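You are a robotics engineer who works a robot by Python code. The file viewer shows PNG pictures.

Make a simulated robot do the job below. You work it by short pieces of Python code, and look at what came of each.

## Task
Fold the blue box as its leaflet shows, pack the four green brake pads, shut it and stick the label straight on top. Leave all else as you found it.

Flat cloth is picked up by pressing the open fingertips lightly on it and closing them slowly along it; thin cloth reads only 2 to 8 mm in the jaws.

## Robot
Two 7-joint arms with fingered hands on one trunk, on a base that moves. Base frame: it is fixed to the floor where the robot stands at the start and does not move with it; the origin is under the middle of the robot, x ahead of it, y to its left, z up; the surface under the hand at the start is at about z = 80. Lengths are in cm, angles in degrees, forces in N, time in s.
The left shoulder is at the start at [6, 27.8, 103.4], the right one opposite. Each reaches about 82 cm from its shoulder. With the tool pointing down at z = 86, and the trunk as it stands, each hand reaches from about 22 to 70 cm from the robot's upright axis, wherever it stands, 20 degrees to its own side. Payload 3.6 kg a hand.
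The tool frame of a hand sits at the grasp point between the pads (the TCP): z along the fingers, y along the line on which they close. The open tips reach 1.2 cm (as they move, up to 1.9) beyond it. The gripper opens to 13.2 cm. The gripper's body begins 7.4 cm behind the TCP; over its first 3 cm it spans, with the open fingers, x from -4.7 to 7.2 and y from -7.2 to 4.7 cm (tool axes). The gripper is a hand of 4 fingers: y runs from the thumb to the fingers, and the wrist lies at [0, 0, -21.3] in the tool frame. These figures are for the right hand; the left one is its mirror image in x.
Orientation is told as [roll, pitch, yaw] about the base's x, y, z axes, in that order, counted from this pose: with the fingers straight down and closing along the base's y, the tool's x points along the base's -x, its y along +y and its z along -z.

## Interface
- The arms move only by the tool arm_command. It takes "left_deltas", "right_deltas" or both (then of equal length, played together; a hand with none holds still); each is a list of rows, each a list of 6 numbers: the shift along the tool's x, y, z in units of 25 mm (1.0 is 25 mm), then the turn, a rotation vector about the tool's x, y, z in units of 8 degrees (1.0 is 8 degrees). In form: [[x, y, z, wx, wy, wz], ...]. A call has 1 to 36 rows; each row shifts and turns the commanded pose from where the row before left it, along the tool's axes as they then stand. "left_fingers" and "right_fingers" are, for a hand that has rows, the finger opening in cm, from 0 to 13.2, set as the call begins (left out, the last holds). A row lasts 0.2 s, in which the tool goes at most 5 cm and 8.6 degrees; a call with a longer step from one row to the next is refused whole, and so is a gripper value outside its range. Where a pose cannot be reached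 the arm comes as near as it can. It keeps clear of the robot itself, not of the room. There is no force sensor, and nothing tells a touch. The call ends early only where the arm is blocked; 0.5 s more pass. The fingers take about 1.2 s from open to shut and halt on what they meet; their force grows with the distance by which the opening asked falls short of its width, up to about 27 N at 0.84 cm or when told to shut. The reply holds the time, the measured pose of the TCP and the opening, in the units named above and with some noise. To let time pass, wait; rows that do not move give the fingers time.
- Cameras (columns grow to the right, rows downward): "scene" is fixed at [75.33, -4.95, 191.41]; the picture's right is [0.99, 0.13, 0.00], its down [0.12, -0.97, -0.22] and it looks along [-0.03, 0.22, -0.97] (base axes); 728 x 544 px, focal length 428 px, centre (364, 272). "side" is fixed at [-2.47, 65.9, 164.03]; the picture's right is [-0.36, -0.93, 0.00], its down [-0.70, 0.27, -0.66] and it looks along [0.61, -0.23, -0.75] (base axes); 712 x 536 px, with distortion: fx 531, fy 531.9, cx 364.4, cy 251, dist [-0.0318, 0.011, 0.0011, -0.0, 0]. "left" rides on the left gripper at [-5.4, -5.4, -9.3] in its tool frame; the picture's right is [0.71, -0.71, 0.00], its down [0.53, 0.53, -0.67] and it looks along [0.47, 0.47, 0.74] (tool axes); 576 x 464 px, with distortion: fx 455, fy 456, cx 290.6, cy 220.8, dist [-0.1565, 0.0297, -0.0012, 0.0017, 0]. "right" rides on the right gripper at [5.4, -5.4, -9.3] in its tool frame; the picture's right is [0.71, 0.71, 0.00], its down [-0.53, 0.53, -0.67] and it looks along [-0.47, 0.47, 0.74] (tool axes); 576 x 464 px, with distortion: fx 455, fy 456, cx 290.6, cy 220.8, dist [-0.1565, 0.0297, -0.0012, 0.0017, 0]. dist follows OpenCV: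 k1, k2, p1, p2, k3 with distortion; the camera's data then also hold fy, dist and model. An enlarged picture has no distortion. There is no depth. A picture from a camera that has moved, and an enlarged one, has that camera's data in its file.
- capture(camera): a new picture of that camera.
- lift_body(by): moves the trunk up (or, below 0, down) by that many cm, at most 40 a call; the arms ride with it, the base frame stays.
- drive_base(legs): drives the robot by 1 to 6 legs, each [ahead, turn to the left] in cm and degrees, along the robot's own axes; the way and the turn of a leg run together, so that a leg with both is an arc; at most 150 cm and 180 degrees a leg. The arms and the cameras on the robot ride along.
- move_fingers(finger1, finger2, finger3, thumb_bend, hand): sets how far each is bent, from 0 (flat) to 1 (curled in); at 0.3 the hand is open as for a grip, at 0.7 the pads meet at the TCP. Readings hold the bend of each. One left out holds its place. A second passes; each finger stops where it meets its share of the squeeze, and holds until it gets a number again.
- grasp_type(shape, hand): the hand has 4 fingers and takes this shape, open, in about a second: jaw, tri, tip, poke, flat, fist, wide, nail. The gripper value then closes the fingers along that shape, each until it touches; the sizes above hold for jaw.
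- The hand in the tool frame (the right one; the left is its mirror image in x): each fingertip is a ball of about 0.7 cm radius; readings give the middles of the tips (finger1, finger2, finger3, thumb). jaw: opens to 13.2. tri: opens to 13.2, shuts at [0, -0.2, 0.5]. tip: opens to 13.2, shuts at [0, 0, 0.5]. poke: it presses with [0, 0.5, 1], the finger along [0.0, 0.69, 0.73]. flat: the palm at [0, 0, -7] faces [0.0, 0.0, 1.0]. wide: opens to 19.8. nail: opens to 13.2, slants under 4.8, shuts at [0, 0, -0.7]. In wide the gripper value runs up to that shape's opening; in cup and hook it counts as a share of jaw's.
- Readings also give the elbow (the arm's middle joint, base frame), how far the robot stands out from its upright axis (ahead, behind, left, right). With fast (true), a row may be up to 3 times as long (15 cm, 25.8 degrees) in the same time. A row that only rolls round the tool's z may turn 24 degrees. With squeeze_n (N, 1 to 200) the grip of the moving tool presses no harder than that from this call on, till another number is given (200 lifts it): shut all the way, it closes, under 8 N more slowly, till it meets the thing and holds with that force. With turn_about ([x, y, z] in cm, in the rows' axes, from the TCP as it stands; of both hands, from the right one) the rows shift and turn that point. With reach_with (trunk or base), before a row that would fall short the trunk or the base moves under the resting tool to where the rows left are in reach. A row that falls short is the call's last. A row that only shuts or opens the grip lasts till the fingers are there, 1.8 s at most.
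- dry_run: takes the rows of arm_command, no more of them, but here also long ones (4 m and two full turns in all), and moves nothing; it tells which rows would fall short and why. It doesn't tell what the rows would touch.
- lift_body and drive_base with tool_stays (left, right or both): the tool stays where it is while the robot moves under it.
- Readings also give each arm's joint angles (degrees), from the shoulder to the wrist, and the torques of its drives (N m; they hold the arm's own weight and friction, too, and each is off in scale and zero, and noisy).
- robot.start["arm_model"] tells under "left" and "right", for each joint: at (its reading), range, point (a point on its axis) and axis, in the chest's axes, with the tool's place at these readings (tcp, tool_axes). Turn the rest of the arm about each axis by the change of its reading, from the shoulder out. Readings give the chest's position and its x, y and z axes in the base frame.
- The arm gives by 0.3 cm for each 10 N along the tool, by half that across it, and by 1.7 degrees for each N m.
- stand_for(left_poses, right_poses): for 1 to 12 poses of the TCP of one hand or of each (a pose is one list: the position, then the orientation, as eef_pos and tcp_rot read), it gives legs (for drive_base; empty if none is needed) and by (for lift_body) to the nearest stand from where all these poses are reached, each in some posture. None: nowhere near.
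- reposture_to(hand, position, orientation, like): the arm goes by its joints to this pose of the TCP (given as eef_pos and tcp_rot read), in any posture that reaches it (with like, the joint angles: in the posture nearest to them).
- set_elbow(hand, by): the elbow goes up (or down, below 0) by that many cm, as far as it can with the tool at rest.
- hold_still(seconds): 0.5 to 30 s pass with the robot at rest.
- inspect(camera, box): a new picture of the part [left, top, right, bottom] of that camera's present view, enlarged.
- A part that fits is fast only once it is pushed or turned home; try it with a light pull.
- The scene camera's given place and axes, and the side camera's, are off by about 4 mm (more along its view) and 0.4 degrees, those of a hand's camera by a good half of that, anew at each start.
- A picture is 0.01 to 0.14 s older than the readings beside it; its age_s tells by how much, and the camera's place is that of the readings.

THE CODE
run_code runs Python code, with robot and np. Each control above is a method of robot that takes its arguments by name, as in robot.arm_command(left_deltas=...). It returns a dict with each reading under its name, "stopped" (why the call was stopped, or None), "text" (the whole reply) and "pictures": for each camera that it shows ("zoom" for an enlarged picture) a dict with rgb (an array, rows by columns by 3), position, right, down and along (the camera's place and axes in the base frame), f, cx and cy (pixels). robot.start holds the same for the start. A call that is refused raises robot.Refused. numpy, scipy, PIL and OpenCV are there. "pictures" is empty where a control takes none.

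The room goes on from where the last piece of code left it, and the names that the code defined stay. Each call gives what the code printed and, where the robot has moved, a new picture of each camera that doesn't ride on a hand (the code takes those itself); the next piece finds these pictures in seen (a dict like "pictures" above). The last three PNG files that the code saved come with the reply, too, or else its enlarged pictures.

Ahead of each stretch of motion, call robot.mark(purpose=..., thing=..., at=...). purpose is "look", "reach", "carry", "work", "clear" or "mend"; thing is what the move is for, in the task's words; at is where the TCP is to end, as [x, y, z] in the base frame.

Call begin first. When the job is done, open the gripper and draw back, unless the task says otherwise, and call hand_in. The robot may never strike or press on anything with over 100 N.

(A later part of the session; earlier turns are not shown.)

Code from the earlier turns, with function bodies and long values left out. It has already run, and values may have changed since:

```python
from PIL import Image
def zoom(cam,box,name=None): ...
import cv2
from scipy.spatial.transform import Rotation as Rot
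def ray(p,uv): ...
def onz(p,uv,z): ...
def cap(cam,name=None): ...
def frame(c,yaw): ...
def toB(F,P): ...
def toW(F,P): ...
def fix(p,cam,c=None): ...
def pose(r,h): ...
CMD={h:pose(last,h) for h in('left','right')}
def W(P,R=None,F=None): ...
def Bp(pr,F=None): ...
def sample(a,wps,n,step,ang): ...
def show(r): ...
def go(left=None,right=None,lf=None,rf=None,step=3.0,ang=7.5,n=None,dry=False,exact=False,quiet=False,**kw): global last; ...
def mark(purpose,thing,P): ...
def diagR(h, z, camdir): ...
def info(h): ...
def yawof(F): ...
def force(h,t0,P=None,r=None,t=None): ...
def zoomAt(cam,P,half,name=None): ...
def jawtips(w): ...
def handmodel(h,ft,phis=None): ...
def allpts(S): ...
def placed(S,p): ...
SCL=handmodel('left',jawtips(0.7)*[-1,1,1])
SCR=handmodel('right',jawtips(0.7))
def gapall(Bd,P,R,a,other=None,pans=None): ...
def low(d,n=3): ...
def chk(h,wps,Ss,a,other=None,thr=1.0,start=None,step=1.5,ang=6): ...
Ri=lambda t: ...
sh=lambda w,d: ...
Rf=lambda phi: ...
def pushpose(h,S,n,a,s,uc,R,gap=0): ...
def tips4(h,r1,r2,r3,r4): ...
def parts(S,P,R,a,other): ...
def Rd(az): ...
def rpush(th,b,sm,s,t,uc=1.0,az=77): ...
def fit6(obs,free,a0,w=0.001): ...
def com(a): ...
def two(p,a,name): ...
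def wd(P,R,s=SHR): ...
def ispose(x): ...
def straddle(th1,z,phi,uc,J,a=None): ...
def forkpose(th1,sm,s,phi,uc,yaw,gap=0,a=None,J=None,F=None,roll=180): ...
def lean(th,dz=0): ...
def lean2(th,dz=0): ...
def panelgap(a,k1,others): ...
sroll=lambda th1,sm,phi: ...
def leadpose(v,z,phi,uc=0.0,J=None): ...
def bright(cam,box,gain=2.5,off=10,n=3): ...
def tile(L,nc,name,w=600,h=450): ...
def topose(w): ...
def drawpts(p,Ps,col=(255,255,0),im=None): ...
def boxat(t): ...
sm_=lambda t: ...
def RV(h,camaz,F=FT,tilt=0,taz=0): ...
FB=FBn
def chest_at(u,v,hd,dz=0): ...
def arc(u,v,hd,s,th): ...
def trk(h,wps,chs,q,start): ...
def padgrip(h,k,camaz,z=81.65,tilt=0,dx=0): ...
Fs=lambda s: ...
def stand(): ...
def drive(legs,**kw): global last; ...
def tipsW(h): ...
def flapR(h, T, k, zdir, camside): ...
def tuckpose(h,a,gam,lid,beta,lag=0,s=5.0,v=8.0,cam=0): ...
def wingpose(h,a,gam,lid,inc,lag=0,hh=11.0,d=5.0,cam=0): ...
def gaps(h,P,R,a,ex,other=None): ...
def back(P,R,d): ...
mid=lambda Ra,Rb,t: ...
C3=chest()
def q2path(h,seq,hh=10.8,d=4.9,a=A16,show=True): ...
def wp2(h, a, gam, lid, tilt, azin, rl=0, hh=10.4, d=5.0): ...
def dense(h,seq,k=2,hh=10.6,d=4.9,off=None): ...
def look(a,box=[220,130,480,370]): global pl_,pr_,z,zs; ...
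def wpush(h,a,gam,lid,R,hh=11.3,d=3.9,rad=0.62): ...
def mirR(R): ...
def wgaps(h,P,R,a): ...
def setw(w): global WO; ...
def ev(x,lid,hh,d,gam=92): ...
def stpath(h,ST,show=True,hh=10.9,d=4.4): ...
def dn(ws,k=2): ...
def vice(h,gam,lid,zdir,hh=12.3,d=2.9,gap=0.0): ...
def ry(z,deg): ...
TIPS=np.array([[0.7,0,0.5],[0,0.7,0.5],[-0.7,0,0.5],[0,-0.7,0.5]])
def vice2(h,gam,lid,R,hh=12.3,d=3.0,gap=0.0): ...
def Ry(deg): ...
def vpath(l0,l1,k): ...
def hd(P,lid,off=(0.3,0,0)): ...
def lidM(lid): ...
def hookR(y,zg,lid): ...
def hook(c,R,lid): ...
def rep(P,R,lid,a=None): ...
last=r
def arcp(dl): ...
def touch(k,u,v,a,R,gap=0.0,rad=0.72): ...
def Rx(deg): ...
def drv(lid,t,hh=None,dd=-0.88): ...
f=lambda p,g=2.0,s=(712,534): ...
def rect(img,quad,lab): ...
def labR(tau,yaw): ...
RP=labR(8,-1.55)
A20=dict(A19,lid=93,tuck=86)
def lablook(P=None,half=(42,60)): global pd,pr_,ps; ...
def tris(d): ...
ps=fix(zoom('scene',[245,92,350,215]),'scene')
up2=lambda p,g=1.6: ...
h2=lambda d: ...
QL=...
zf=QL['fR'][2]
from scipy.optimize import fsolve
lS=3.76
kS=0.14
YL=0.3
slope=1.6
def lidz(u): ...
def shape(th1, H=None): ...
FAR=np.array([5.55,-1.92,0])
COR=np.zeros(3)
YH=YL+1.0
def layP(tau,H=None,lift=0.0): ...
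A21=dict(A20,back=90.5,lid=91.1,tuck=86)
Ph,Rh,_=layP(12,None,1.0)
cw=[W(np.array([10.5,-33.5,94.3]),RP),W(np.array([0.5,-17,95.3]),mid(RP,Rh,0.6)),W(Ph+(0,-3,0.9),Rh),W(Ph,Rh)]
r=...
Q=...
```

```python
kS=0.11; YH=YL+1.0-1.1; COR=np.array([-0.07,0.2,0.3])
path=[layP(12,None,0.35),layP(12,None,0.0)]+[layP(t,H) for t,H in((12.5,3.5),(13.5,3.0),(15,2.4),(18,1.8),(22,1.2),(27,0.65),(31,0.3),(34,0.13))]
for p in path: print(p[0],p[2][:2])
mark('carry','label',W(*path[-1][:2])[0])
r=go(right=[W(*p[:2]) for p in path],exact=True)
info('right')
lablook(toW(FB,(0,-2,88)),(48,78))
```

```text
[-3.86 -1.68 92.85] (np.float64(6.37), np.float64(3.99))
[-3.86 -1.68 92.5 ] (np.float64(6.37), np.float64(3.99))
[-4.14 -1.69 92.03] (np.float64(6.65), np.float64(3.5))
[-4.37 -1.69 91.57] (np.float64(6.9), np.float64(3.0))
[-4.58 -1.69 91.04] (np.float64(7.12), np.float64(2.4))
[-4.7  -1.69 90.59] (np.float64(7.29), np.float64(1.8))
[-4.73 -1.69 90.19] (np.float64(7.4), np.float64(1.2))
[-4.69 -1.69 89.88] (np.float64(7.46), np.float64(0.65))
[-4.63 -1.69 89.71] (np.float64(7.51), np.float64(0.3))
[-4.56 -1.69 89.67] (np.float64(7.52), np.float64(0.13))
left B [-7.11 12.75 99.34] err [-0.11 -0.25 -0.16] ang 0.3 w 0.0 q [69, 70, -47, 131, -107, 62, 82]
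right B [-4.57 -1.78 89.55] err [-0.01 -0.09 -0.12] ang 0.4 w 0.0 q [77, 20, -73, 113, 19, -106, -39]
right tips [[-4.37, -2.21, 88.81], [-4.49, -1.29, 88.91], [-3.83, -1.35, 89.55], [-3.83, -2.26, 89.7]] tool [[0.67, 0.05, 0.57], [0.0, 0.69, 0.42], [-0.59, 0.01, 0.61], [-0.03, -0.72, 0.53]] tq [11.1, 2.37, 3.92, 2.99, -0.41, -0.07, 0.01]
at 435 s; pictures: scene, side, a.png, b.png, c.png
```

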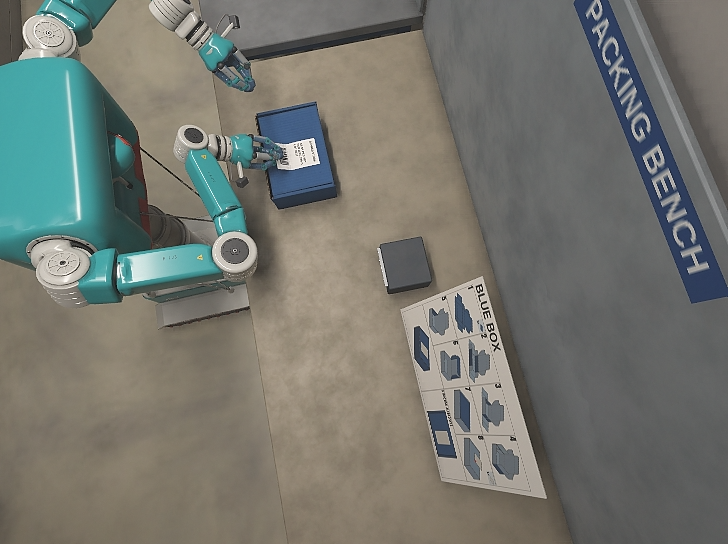

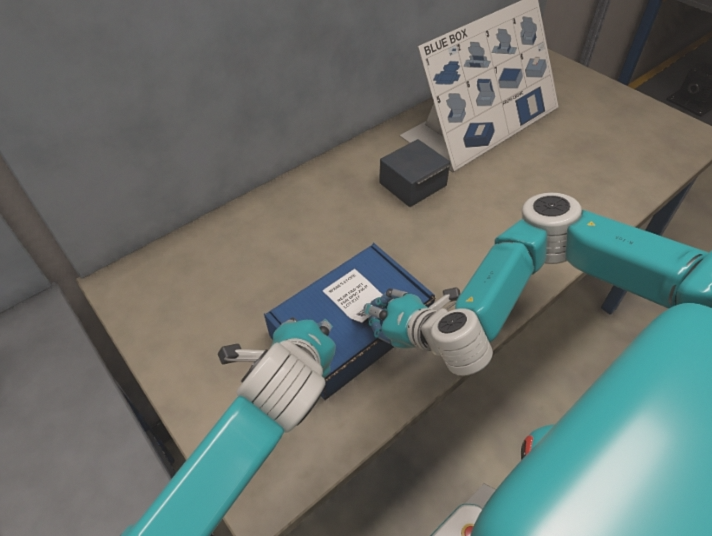

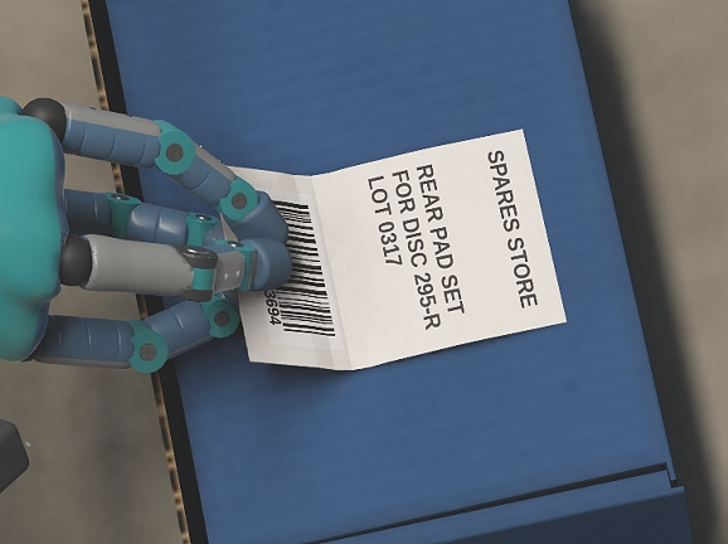

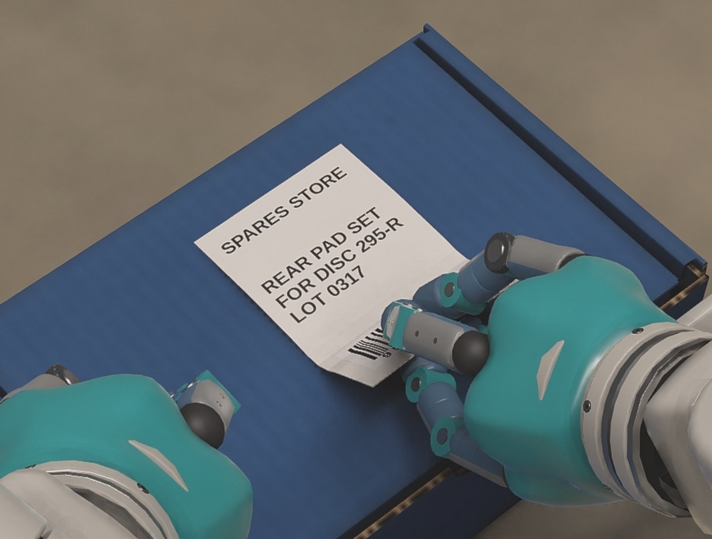

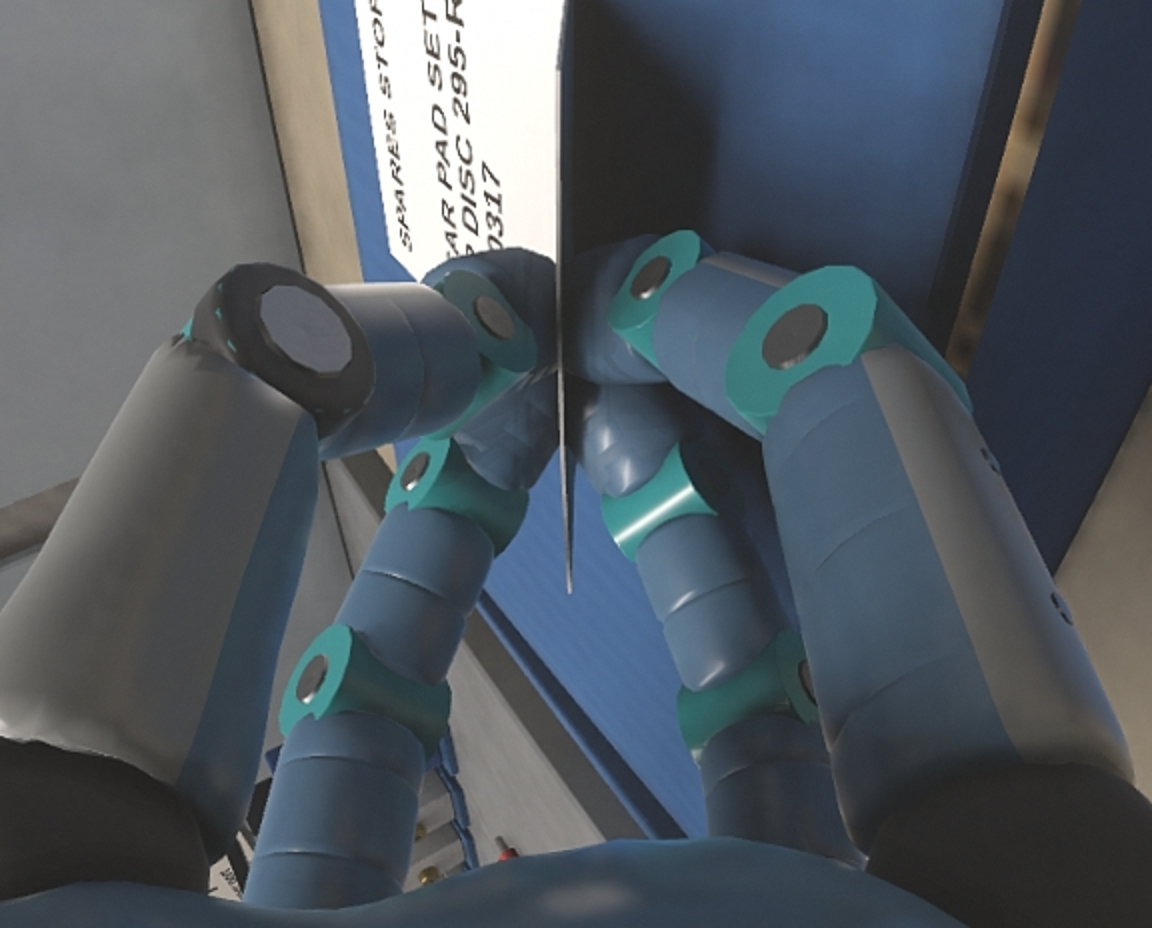

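```python
Q=tris({'hL':((312,176),(325,371)),'fL':((522,129),(194,241)),'fR':((566,322),(341,144))})
Q['hR']=toB(FB,onz(ps,(354,370),Q['hL'][2])); print(Q['hR'])
for a_,b_ in(('hL','fL'),('hR','fR'),('fR','fL')):
    d=Q[b_]-Q[a_]; print(a_,b_,np.linalg.norm(d).round(2),'slope %.1f'%np.degrees(np.arctan2(-d[2],np.hypot(d[0],d[1]))),'yaw %.1f'%np.degrees(np.arctan2(d[1],d[0])))
print('far mid',(Q['fL']+Q['fR'])/2,lidz(5.55),lidz(-2))
zP=np.array([0.12,-0.55,-0.83]); RPr=diagR('left',zP,(0.55,0.83,0))
def press(u,v,dz):
    X=TIPS@RPr.T; w_=np.exp(-(X[:,2]-X[:,2].min())/0.15); c=(X*w_[:,None]).sum(0)/w_.sum()
    return np.array([u+0.3,v,lidz(u)+0.06+0.72+dz])-np.r_[c[:2],X[:,2].min()]
RH=placed(SCR,Bp(CMD['right']))
for u in(4.0,3.0,1.0,0.0,-0.5):
    P=press(u,-1.9,0); print(u,P,low(gapall(allpts(SCL),P,RPr,A21,RH),3))
trk('left',[W(press(3.8,-1.9,3),RPr),W(press(3.8,-1.9,0),RPr),W(press(0,-1.9,0),RPr),W(press(-4.5,-1.9,0),RPr)],C3,np.array(last['left_joint angles']),CMD['left'])
print((TIPS@RPr.T))
```

```text
hL [-2.24  1.86 87.57] [0.15, 0.15]
fL [ 5.42  1.96 87.91] [0.03, 0.03]
fR [ 5.5  -5.57 87.86] [0.01, 0.01]
[-1.99 -5.6  87.57]
hL fL 7.67 slope -2.5 yaw 0.7
hR fR 7.5 slope -2.3 yaw 0.2
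fR fL 7.52 slope -0.3 yaw 90.6
far mid [ 5.46 -1.81 87.88] 87.72502553704105 87.51413494160681
4.0 [ 4.31 -2.12 89.27] [(-0.12, 'lid'), (1.92, 'back'), (2.79, 'hand')]
3.0 [ 3.31 -2.12 89.24] [(-0.12, 'lid'), (1.86, 'hand'), (2.67, 'back')]
1.0 [ 1.31 -2.12 89.18] [(-0.12, 'lid'), (0.07, 'hand'), (4.29, 'back')]
0.0 [ 0.31 -2.12 89.15] [(-0.72, 'hand'), (-0.12, 'lid'), (5.05, 'tuck')]
-0.5 [-0.19 -2.12 89.14] [(-0.93, 'hand'), (-0.12, 'lid'), (4.66, 'tuck')]
left [ 2.4 -8.4 92.3] q [ 81.  29. -56.  72. -89.  69.  59.] err 0.0 sh [-50.  19. 109.] elbow [-19.  25. 105.] wrist [ -0.   3. 110.] d 52.0
left [ 2.4 -8.4 89.3] q [ 78.  28. -57.  72. -91.  67.  58.] err 0.0 sh [-50.  19. 109.] elbow [-19.  25. 103.] wrist [ -0.   3. 107.] d 52.0
left [-1.4 -8.4 89.2] q [ 76.  32. -58.  84. -94.  66.  67.] err 0.0 sh [-50.  19. 109.] elbow [-20.  27. 103.] wrist [ -4.   3. 107.] d 48.5
left [-5.9 -8.4 89. ] q [ 73.  36. -58.  97. -97.  66.  76.] err 0.0 sh [-50.  19. 109.] elbow [-21.  29. 102.] wrist [ -8.   3. 107.] d 44.3
[[ 0.11 -0.85 -0.02]
 [-0.63 -0.36 -0.46]
 [ 0.01  0.3  -0.8 ]
 [ 0.75 -0.19 -0.37]]
at 435 s; pictures: none, as the robot has not moved
```

```python
RPr=diagR('left',zP,(0.98,0.21,0)); print((TIPS@RPr.T))
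lw=[W(np.array([0.5,5.5,96.5]),mid(CMD['left'][1]*0+Bp(CMD['left'])[1],RPr,0.65)),W(press(3.8,-1.6,3.0),RPr),W(press(3.8,-1.8,0.7),RPr)]
chk('left',lw,[SCL],A21,other=RH,thr=1.0)
r=go(left=lw+[W(press(3.8,-1.8,-0.3),RPr)],dry=True)
if 'every row' in r['text']:
    mark('work','label',W(press(3.8,-1.8,-0.3),RPr)[0])
    r=go(left=lw,step=2.5,ang=8,quiet=True); tqL=np.array(last['left_joint torques'])
    r=go(left=[W(press(3.8,-1.8,-0.3),RPr)],step=0.5)
    info('left'); print(force('left',tqL))
    lablook(toW(FB,(0,-2,88)),(48,78))
```

```text
[[-0.34 -0.78 -0.14]
 [-0.51  0.02 -0.69]
 [ 0.46  0.23 -0.69]
 [ 0.63 -0.57 -0.14]]
  14 / 15 [ 4.12 -1.91 89.85] [(0.62, 'lid'), (2.51, 'back')]
left worst (0.62, 'lid')
8 rows; every row is in reach
left fingertips at the last pose, as now bent (base frame): [[54.0, 48.6, 88.1], [53.3, 48.2, 88.1], [53.6, 47.6, 88.5], [54.1, 48.1, 88.5]]
left B [ 3.96 -1.97 89.1 ] err [-0.17 -0.07  0.25] ang 0.3 w 0.0 q [80, 30, -59, 73, -88, 66, 20]
right B [-4.68 -1.61 89.57] err [-0.12  0.08 -0.1 ] ang 0.3 w 0.0 q [77, 20, -73, 113, 19, -106, -39]
left tips [[4.33, -1.82, 88.38], [3.64, -2.13, 88.37], [3.63, -2.79, 88.87], [4.35, -2.44, 88.77]] tool [[-0.61, 0.05, 0.55], [0.0, 0.49, 0.65], [0.68, 0.01, 0.6], [-0.02, -0.38, 0.57]] tq [11.29, 4.41, 4.47, 0.91, 0.03, 0.2, 0.01]
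[-0.12 -0.83 -5.95]
at 438 s; pictures: scene, side, a.png, b.png, c.png
```

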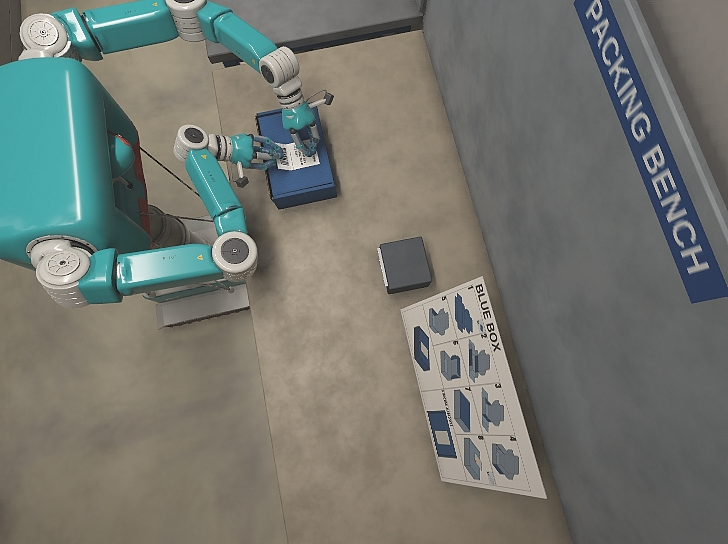

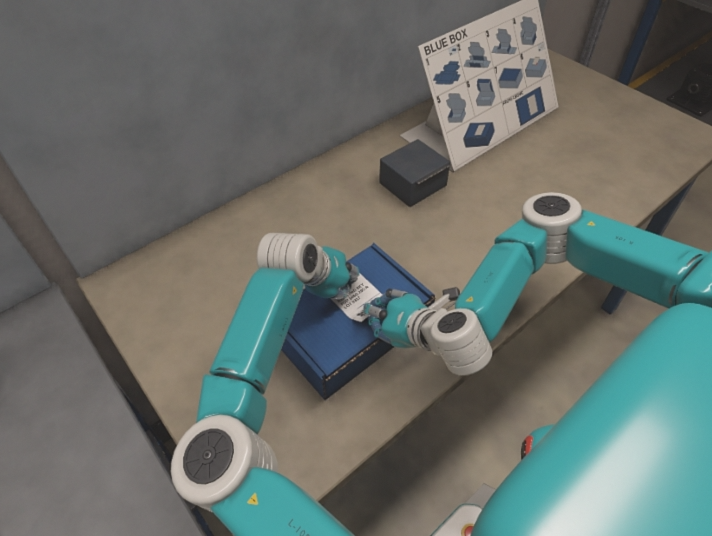

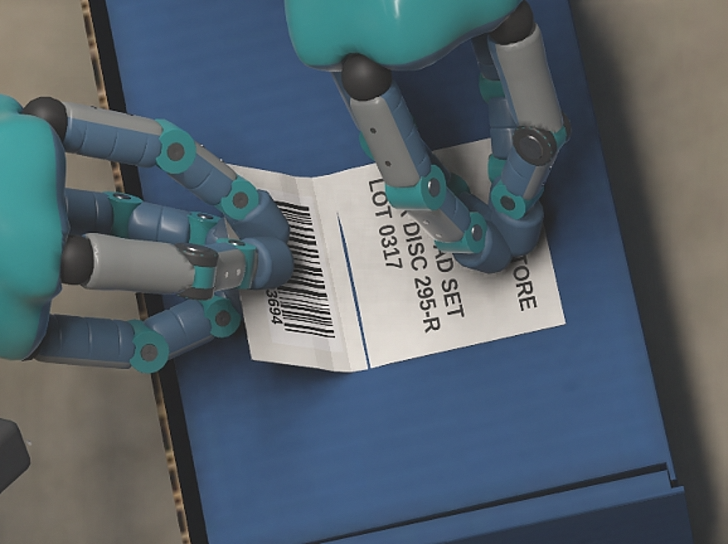

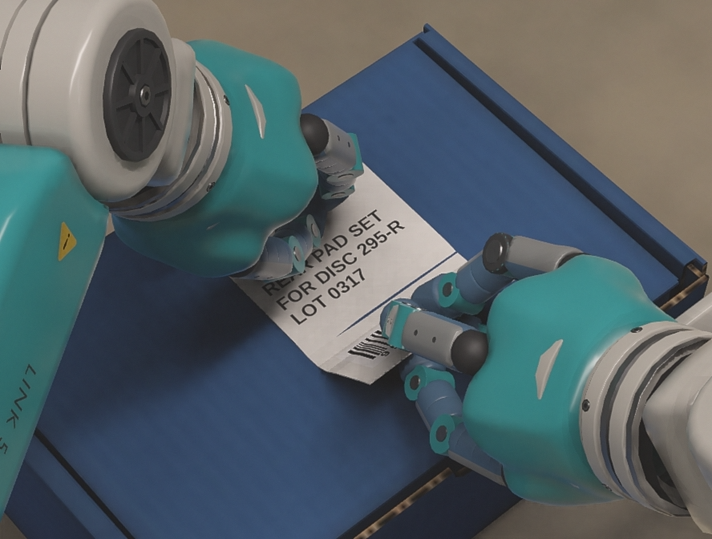

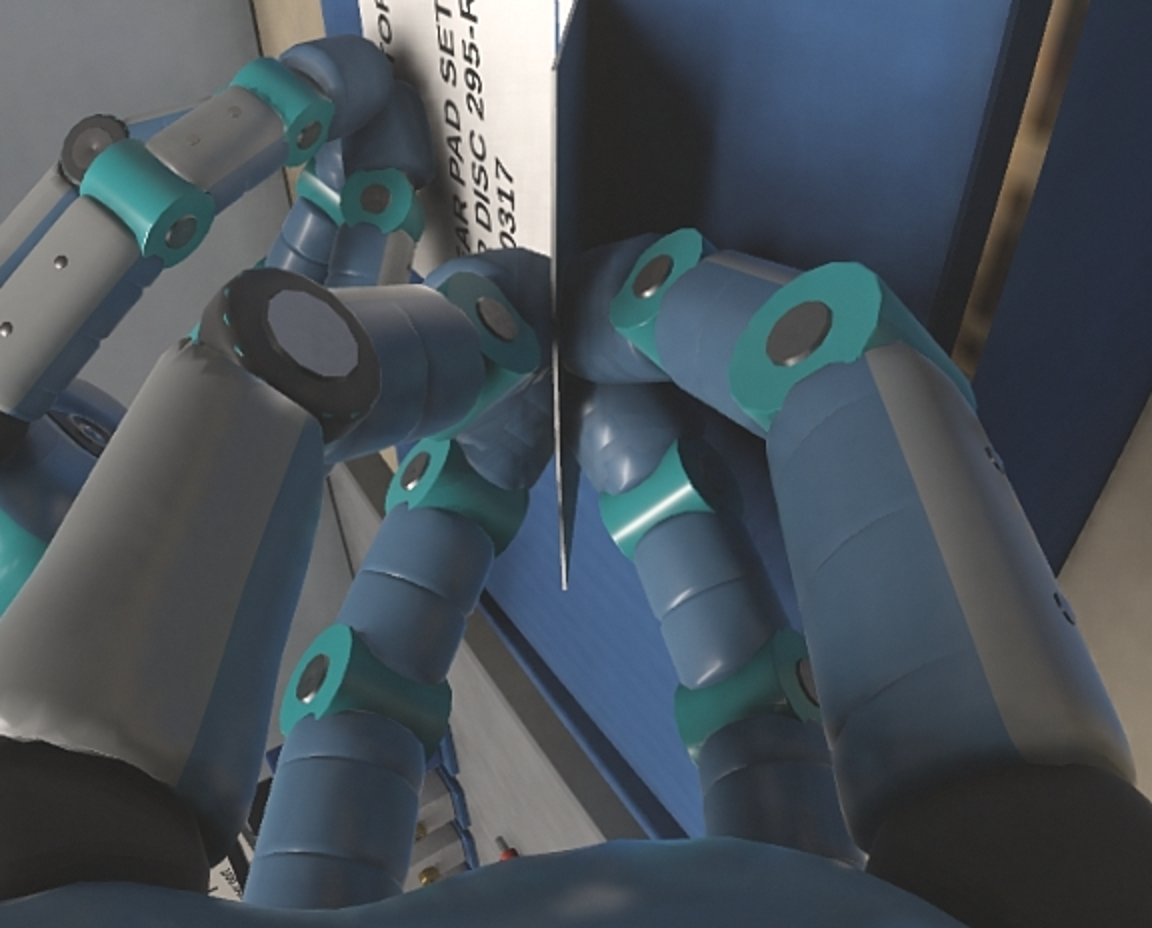

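```python
Pc,Rc=Bp(CMD['right']); Rz=lambda d:Rot.from_euler('z',d,degrees=True).as_matrix()
rw=[W(Pc+(-0.15,0,0.25),Rc),W(Pc+(-0.9,0,0.65),Rc),W(Pc+(-1.9,0,1.1),Rc),W(Pc+(-3.0,-0.2,1.6),Rz(2)@Rc),W(Pc+(-4.2,-1.5,2.5),Rz(6)@Rc)]
parkR=W(np.array([-11.0,-19.0,98.0]),labR(38,22))
rw2=sample(rw[-1],[parkR],7,3,7)
S14=handmodel('right',jawtips(1.3))
for w in rw: print(low(gapall(allpts(S14),*Bp(w),A21),2))
r=go(right=rw+rw2,exact=True,dry=True)
if 'every row' in r['text']:
    mark('clear','label',parkR[0])
    r=go(right=rw+rw2,exact=True,rf=1.3)
    lablook(toW(FB,(0,-2,88)),(48,78))
```

```text
[(0.69, 'lid'), (1.01, 'front')]
[(1.11, 'lid'), (1.25, 'front')]
[(1.52, 'front'), (1.59, 'lid')]
[(1.91, 'front'), (2.13, 'lid')]
[(2.79, 'front'), (3.19, 'lid')]
12 rows; right hand would fall short: row 10, 11, 12 (row 10: joint 4 at its end (1 is at the shoulder); short by 2.1 cm and 2.0 degrees; another posture of the arm reaches the last pose; with reach_with the robot looks for a place from which the rows are in reach)
right fingertips at the last pose, as now bent (base frame): [[45.5, 27.0, 97.3], [44.9, 27.8, 97.2], [45.4, 28.1, 98.0], [45.9, 27.4, 98.0]]
at 438 s; pictures: scene, side
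```

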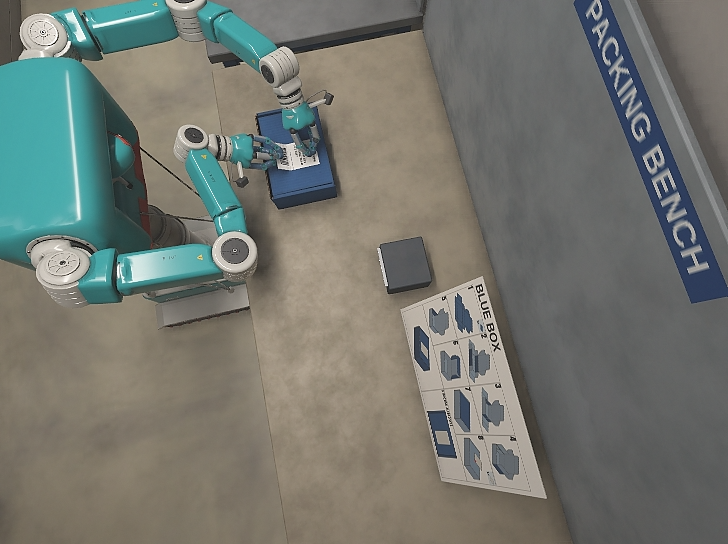

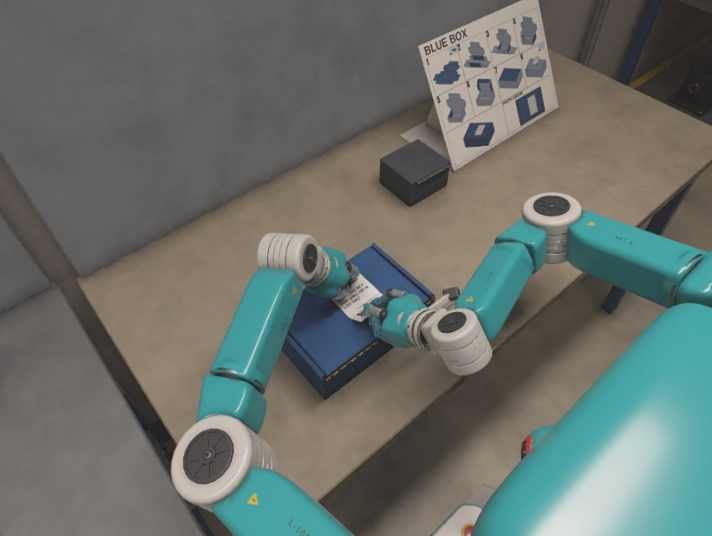

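```python
parkR=W(np.array([-6.0,-25.0,97.0]),labR(52,22))
rw2=sample(rw[-1],[W(np.array([-8.0,-11,95.0]),labR(42,14)),parkR],8,3,7)
r=go(right=rw+rw2,exact=True,dry=True)
if 'every row' in r['text']:
    mark('clear','label',parkR[0])
    r=go(right=rw,exact=True,rf=1.3,quiet=True)
    pr_=cap('right'); ps=zoomAt('scene',toW(FB,(0,-2,88)),48)
    Image.fromarray(pr_['rgb']).resize((1152,928)).save('c.png'); Image.fromarray(ps['rgb']).save('a.png'); show(r)
```

```text
13 rows; every row is in reach
right fingertips at the last pose, as now bent (base frame): [[52.1, 22.9, 96.3], [51.5, 23.7, 96.2], [52.0, 24.1, 96.8], [52.6, 23.4, 96.9]]
left B [ 3.94 -2.   89.25] err [-0.19 -0.09  0.4 ] ang 0.5 w 0.0 q [80, 30, -59, 73, -88, 66, 20]
right B [-9.01 -3.05 92.16] err [-0.25  0.13 -0.01] ang 0.5 w 1.39 q [77, 24, -72, 126, 22, -111, -40]
at 440 s; pictures: scene, side, c.png, a.png
```

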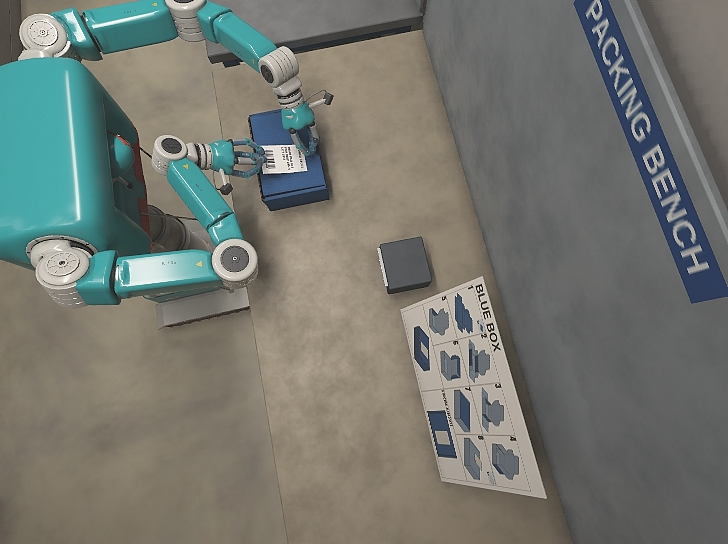

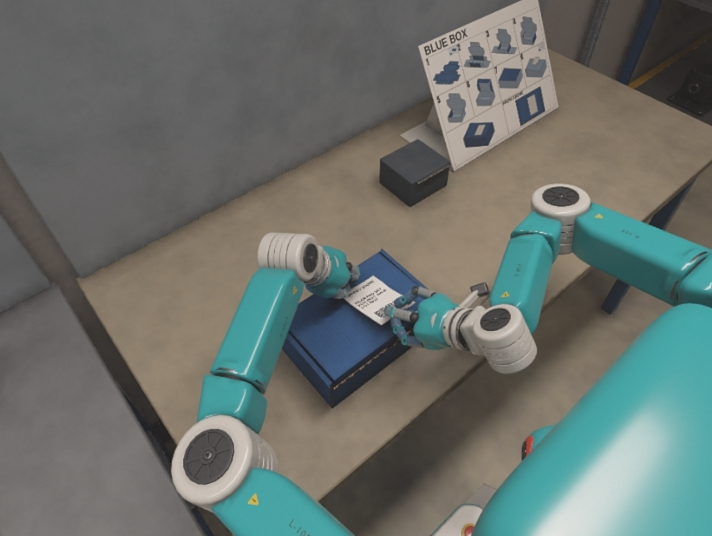

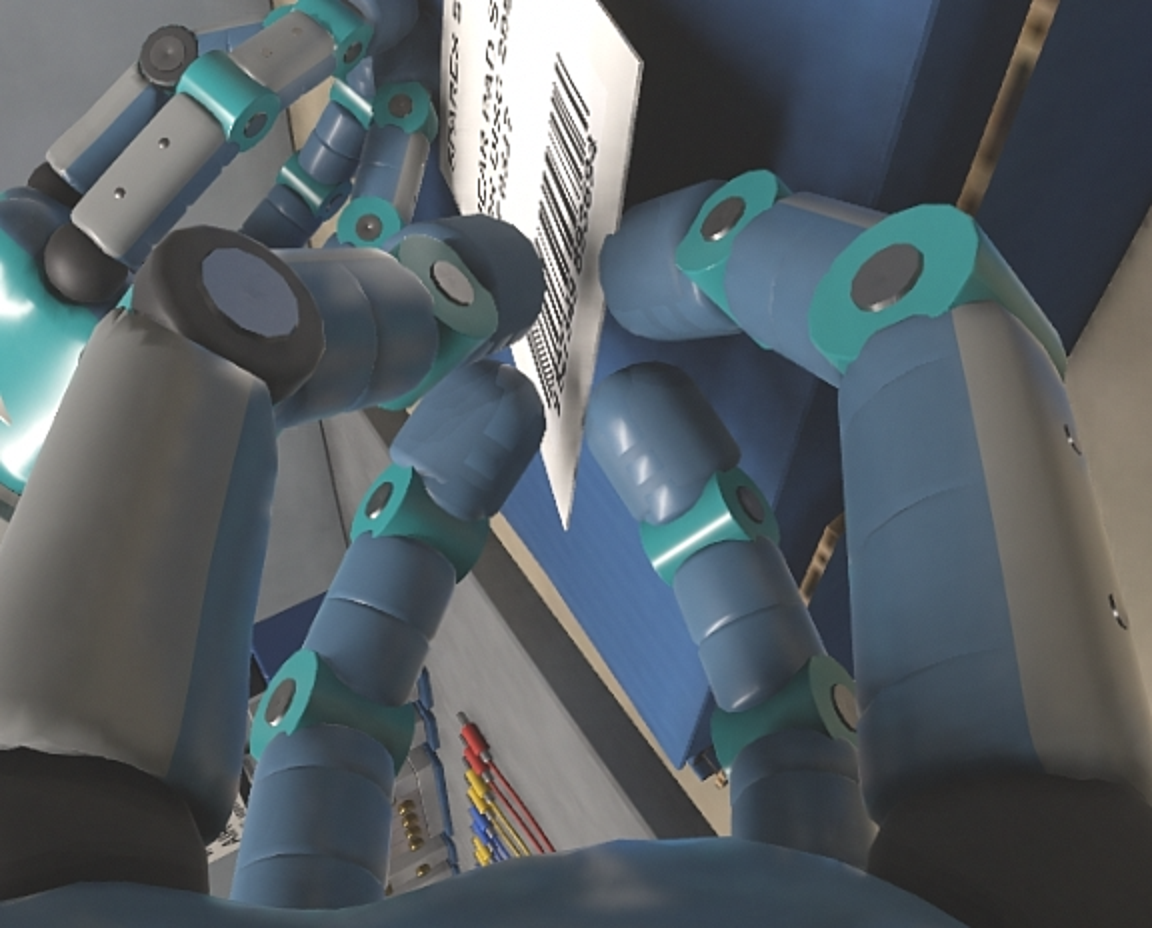

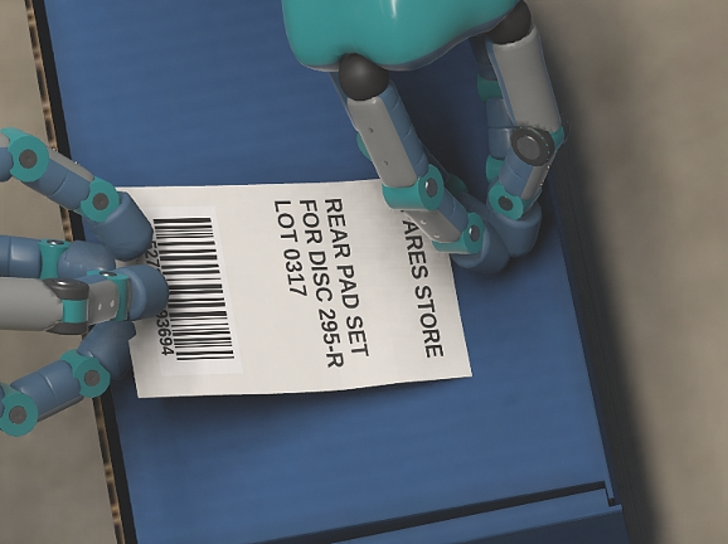

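```python
ps=fix(zoom('scene',[235,95,345,218]),'scene'); pd=fix(zoom('side',[265,238,455,412]),'side')
up2(ps,1.3).save('a.png'); up2(pd,1.3).save('b.png'); info('right'); info('left'); print(force('left',tqL))
pl_=cap('left'); zr=zoom('right',[200,0,400,280]); Image.fromarray(np.hstack([cv2.resize(pl_['rgb'],(720,580)),cv2.resize(zr['rgb'],(720,580))])).save('c.png')
```

```text
right tips [[-9.11, -4.17, 90.88], [-9.26, -2.03, 91.06], [-8.16, -2.01, 92.64], [-7.9, -3.84, 92.48]] tool [[1.62, 0.06, 0.53], [-0.03, 1.44, 0.49], [-1.33, 0.02, 0.53], [0.04, -1.22, 0.67]] tq [10.51, 1.91, 3.95, 2.54, -0.26, -0.15, -0.01]
left tips [[4.31, -1.85, 88.53], [3.72, -2.12, 88.68], [3.61, -2.82, 89.02], [4.32, -2.46, 88.93]] tool [[-0.61, 0.05, 0.55], [-0.02, 0.36, 0.51], [0.68, 0.01, 0.6], [-0.02, -0.38, 0.57]] tq [10.3, 4.35, 2.65, -0.01, -0.29, 0.6, 0.08]
[ 0.54 -0.17 -9.19]
at 440 s; pictures: a.png, b.png, c.png
```

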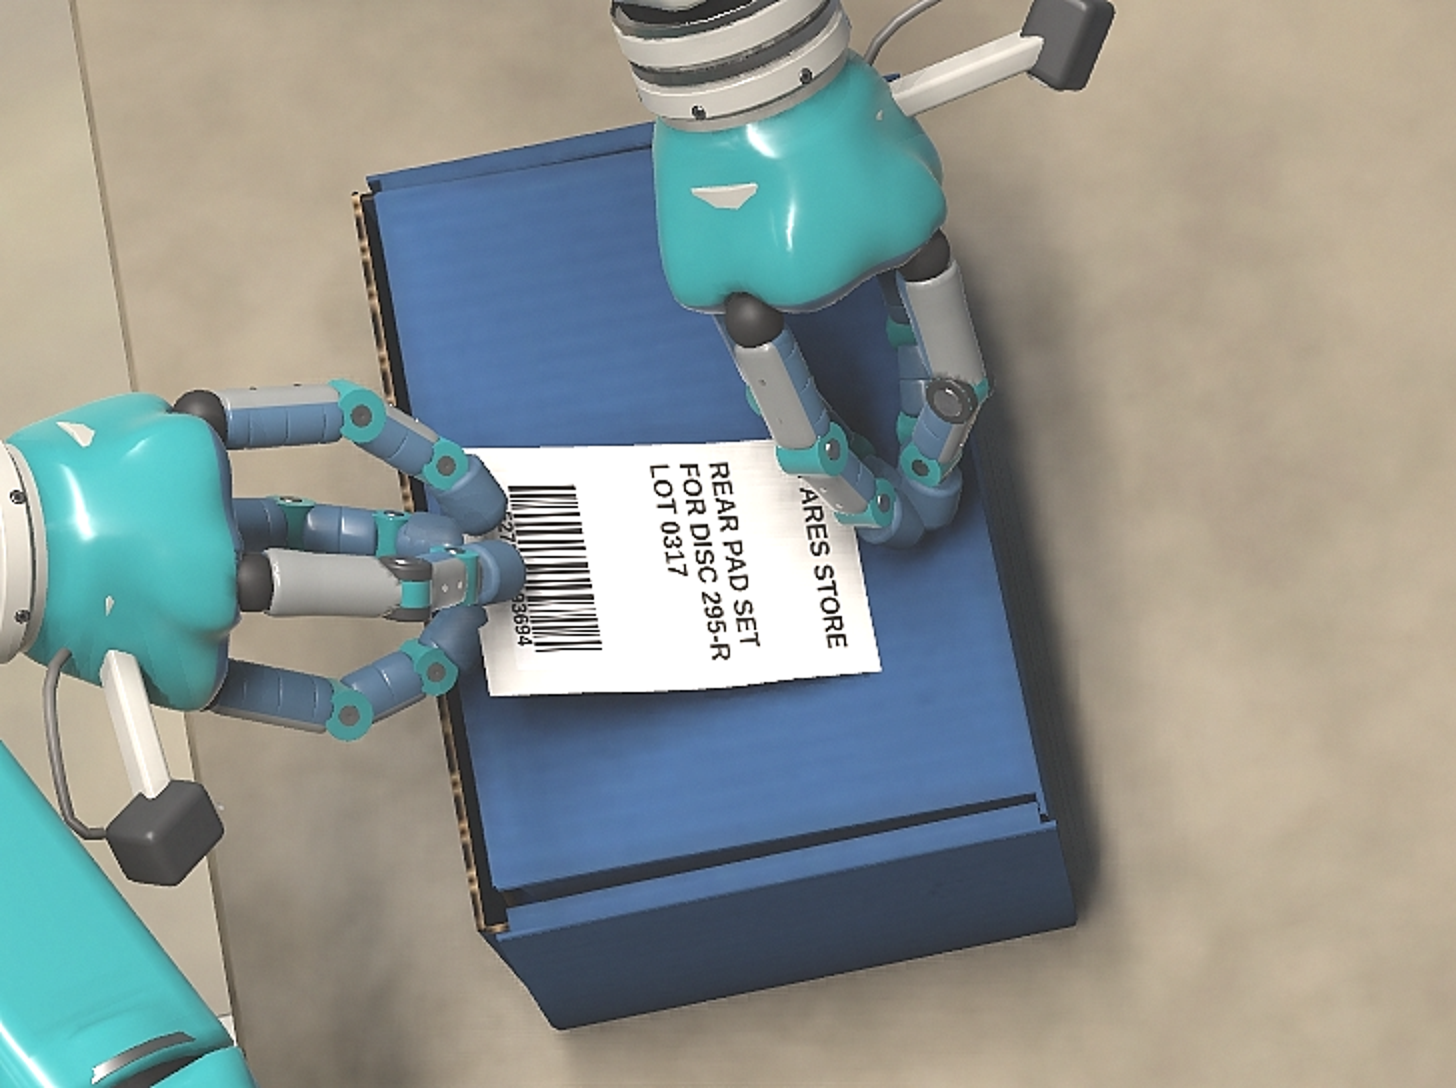

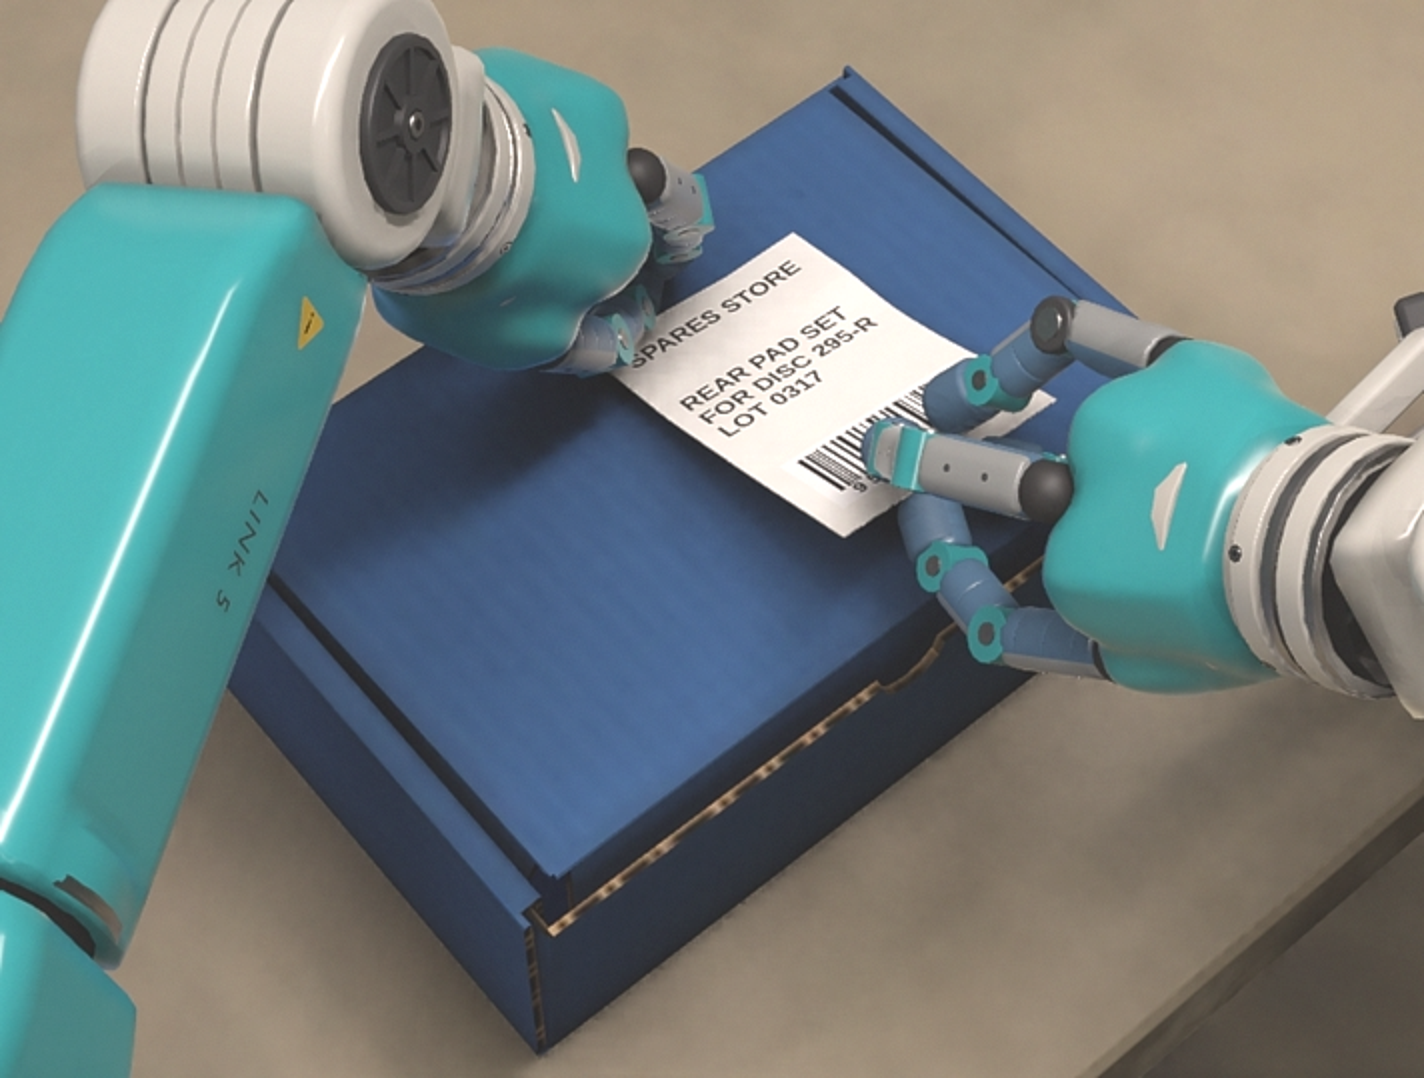

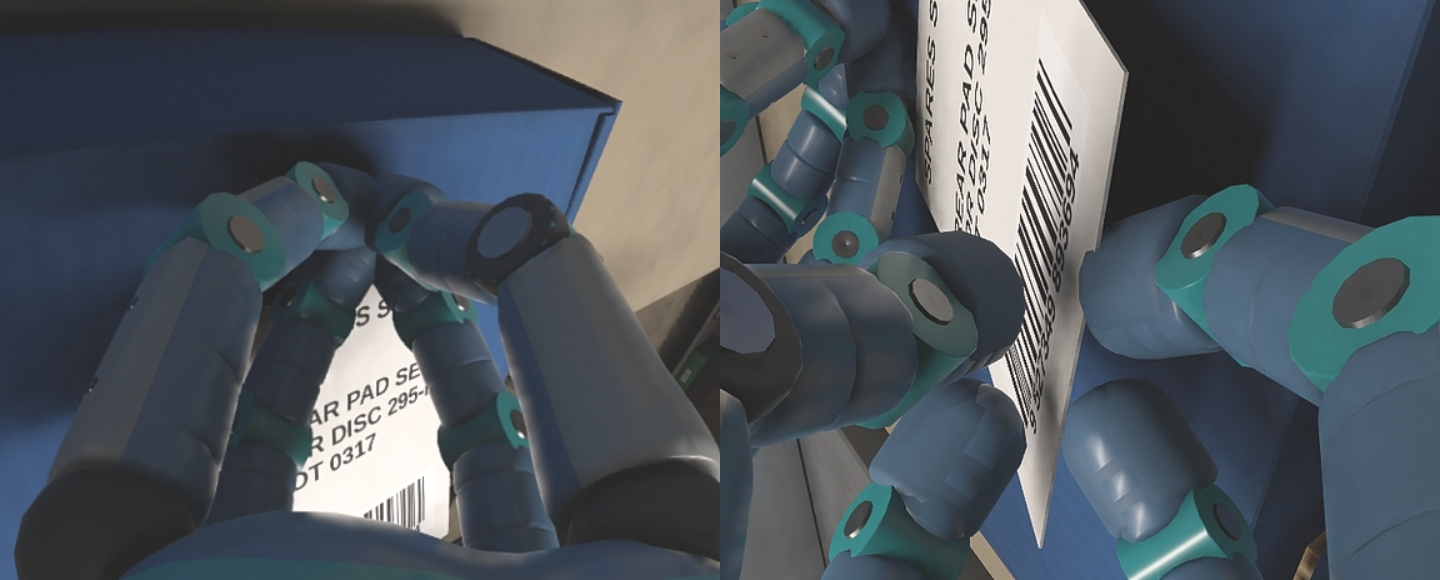

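```python
Q=tris(h2({'lab fR':((881,672),(793,233)),'lab nR':((490,696),(1055,401)),'lid bR':((1036,794),(829,90)),'lid fL':((376,197),(545,876)),'wL':((354,195),(553,935)),'sbR':((1056,821),(848,66)),'botFL':((0,0),(0,0))}))
P=ray(pd,np.array([844,538])/2) if 0 else None
for nm,p,uv,zz in(('lab nL',pd,(844,538),Q['lab nR'][2]),('lid fR',ps,(497,887),Q['lid fL'][2]),('wR',ps,(480,931),87.75),('base FR',ps,(560,1029),80.0),('base BR',ps,(1077,922),80.0),('base FL',pd,(542,1054),80.0)):
    Q[nm]=toB(FB,onz(p,np.array(uv)/2,zz)); print(nm,Q[nm])
print(np.linalg.norm(Q['lab fR']-Q['lab nR']))
pz=zoomAt('scene',toW(FB,(-8,-4,91)),14); Image.fromarray(pz['rgb']).save('a.png')
pz=zoomAt('side',toW(FB,(-8,-3,91)),22); Image.fromarray(pz['rgb']).save('b.png')
zr=zoom('right',[270,80,350,170]); Image.fromarray(zr['rgb']).save('c.png')
```

```text
lab fR [ 1.97 -7.   88.07] [0.03, 0.03]
lab nR [-8.86 -6.91 91.21] [0.02, 0.02]
lid bR [  5.63 -11.65  87.82] [0.01, 0.01]
lid fL [-9.87 11.44 88.41] [0.16, 0.16]
wL [-10.77  12.12  87.58] [0.0, 0.0]
sbR [  5.99 -12.67  87.9 ] [0.05, 0.05]
botFL [ -7.85   9.84 114.02] [9.97, 9.97]
lab nL [-8.41  0.36 91.21]
lid fR [-10.08 -11.37  88.41]
wR [-10.89 -12.29  87.75]
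base FR [-10.3  -12.48  80.  ]
base BR [  5.99 -12.5   80.  ]
base FL [-10.11  12.4   80.  ]
11.272432000550376
at 440 s; pictures: a.png, b.png, c.png
```

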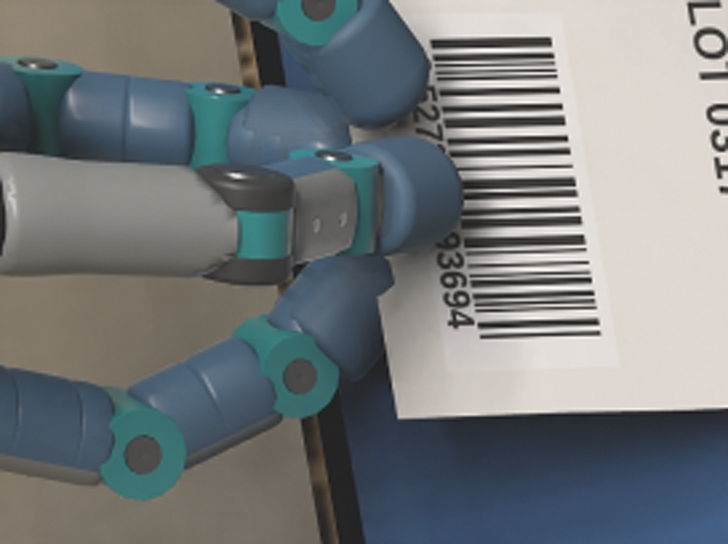

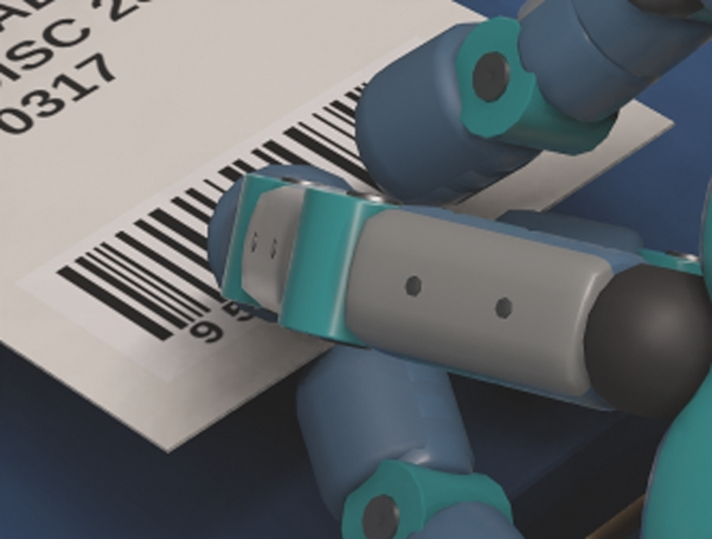

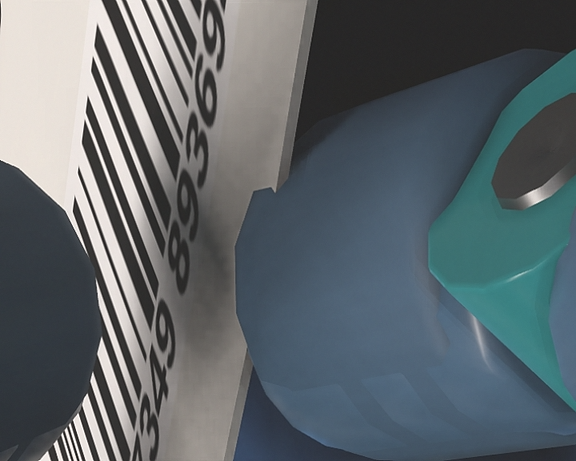

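```python
FBold=FB; FB=frame(toW(FBold,(-2.09,-0.11,0)),yawof(FBold)-0.05); YL=0.0
cv=lambda P:toB(FB,toW(FBold,P))
print({k:cv(v).round(2).tolist() for k,v in Q.items() if k!='botFL'})
S14=handmodel('right',np.array(last['right_fingertips'])); RH=placed(S14,Bp(CMD['right'])); A22=dict(A21,lid=87.3)
Pc,Rc=Bp(CMD['left']); print(Pc)
lw=[W(Pc+(0,0.3,2.2),Rc),W(np.array([2.0,5.0,92.6]),Rc),W(press(-5.0,6.8,2.6),RPr),W(press(-5.0,6.8,1.2),RPr)]
chk('left',lw[1:],[SCL],A22,other=RH,thr=0.8,start=lw[0]); print(low(gapall(allpts(SCL),press(-5.0,6.8,-0.3),RPr,A21,RH),4))
r=go(left=lw+[W(press(-5.0,6.8,-0.3),RPr)],dry=True)
if 'every row' in r['text']:
    mark('mend','blue box lid',W(press(-5.0,6.8,-0.3),RPr)[0])
    r=go(left=lw,step=2.2,quiet=True); tqL=np.array(last['left_joint torques'])
    r=go(left=[W(press(-5.0,6.8,-0.3),RPr)],step=0.5)
    info('left'); print(force('left',tqL)); info('right')
    lablook(toW(FB,(0,-2,88)),(48,78))
```

```text
{'lab fR': [4.06, -6.89, 88.07], 'lab nR': [-6.76, -6.81, 91.21], 'lid bR': [7.73, -11.53, 87.82], 'lid fL': [-7.79, 11.54, 88.41], 'wL': [-8.69, 12.23, 87.58], 'sbR': [8.09, -12.55, 87.9], 'lab nL': [-6.32, 0.46, 91.21], 'lid fR': [-7.98, -11.26, 88.41], 'wR': [-8.79, -12.19, 87.75], 'base FR': [-8.2, -12.38, 80.0], 'base BR': [8.09, -12.38, 80.0], 'base FL': [-8.03, 12.5, 80.0]}
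[ 6.22 -1.79 88.85]
  10 / 11 [-4.68  6.69 90.1 ] [(0.26, 'lid'), (1.12, 'tuck')]
left worst (0.26, 'lid')
[(-0.38, 'lid'), (0.76, 'tuck'), (1.28, 'front'), (1.4, 'brL')]
7 rows; every row is in reach
left fingertips at the last pose, as now bent (base frame): [[40.9, 53.1, 87.9], [40.3, 52.6, 88.0], [40.5, 52.0, 88.3], [41.0, 52.5, 88.3]]
left B [-4.8   6.82 88.76] err [-0.12  0.13  0.16] ang 0.2 w 0.0 q [68, 52, -57, 110, -92, 64, 34]
right B [-6.8  -2.98 92.22] err [-0.14  0.1   0.05] ang 0.5 w 1.22 q [77, 24, -71, 126, 22, -111, -40]
left tips [[-4.42, 6.98, 88.04], [-5.02, 6.71, 88.19], [-5.12, 6.01, 88.53], [-4.41, 6.36, 88.43]] tool [[-0.61, 0.05, 0.55], [-0.02, 0.36, 0.51], [0.68, 0.01, 0.6], [-0.02, -0.38, 0.57]] tq [8.25, 5.06, 3.89, 0.14, 0.09, 0.45, 0.02]
[ 0.22 -1.22 -8.52]
right tips [[-6.82, -4.01, 91.1], [-6.98, -2.09, 91.22], [-5.95, -1.93, 92.7], [-5.69, -3.76, 92.54]] tool [[1.43, -0.01, 0.52], [-0.02, 1.26, 0.48], [-1.33, 0.02, 0.53], [0.04, -1.22, 0.67]] tq [10.61, 2.2, 3.96, 2.76, -0.46, 0.03, -0.07]
at 443 s; pictures: scene, side, a.png, b.png, c.png
```

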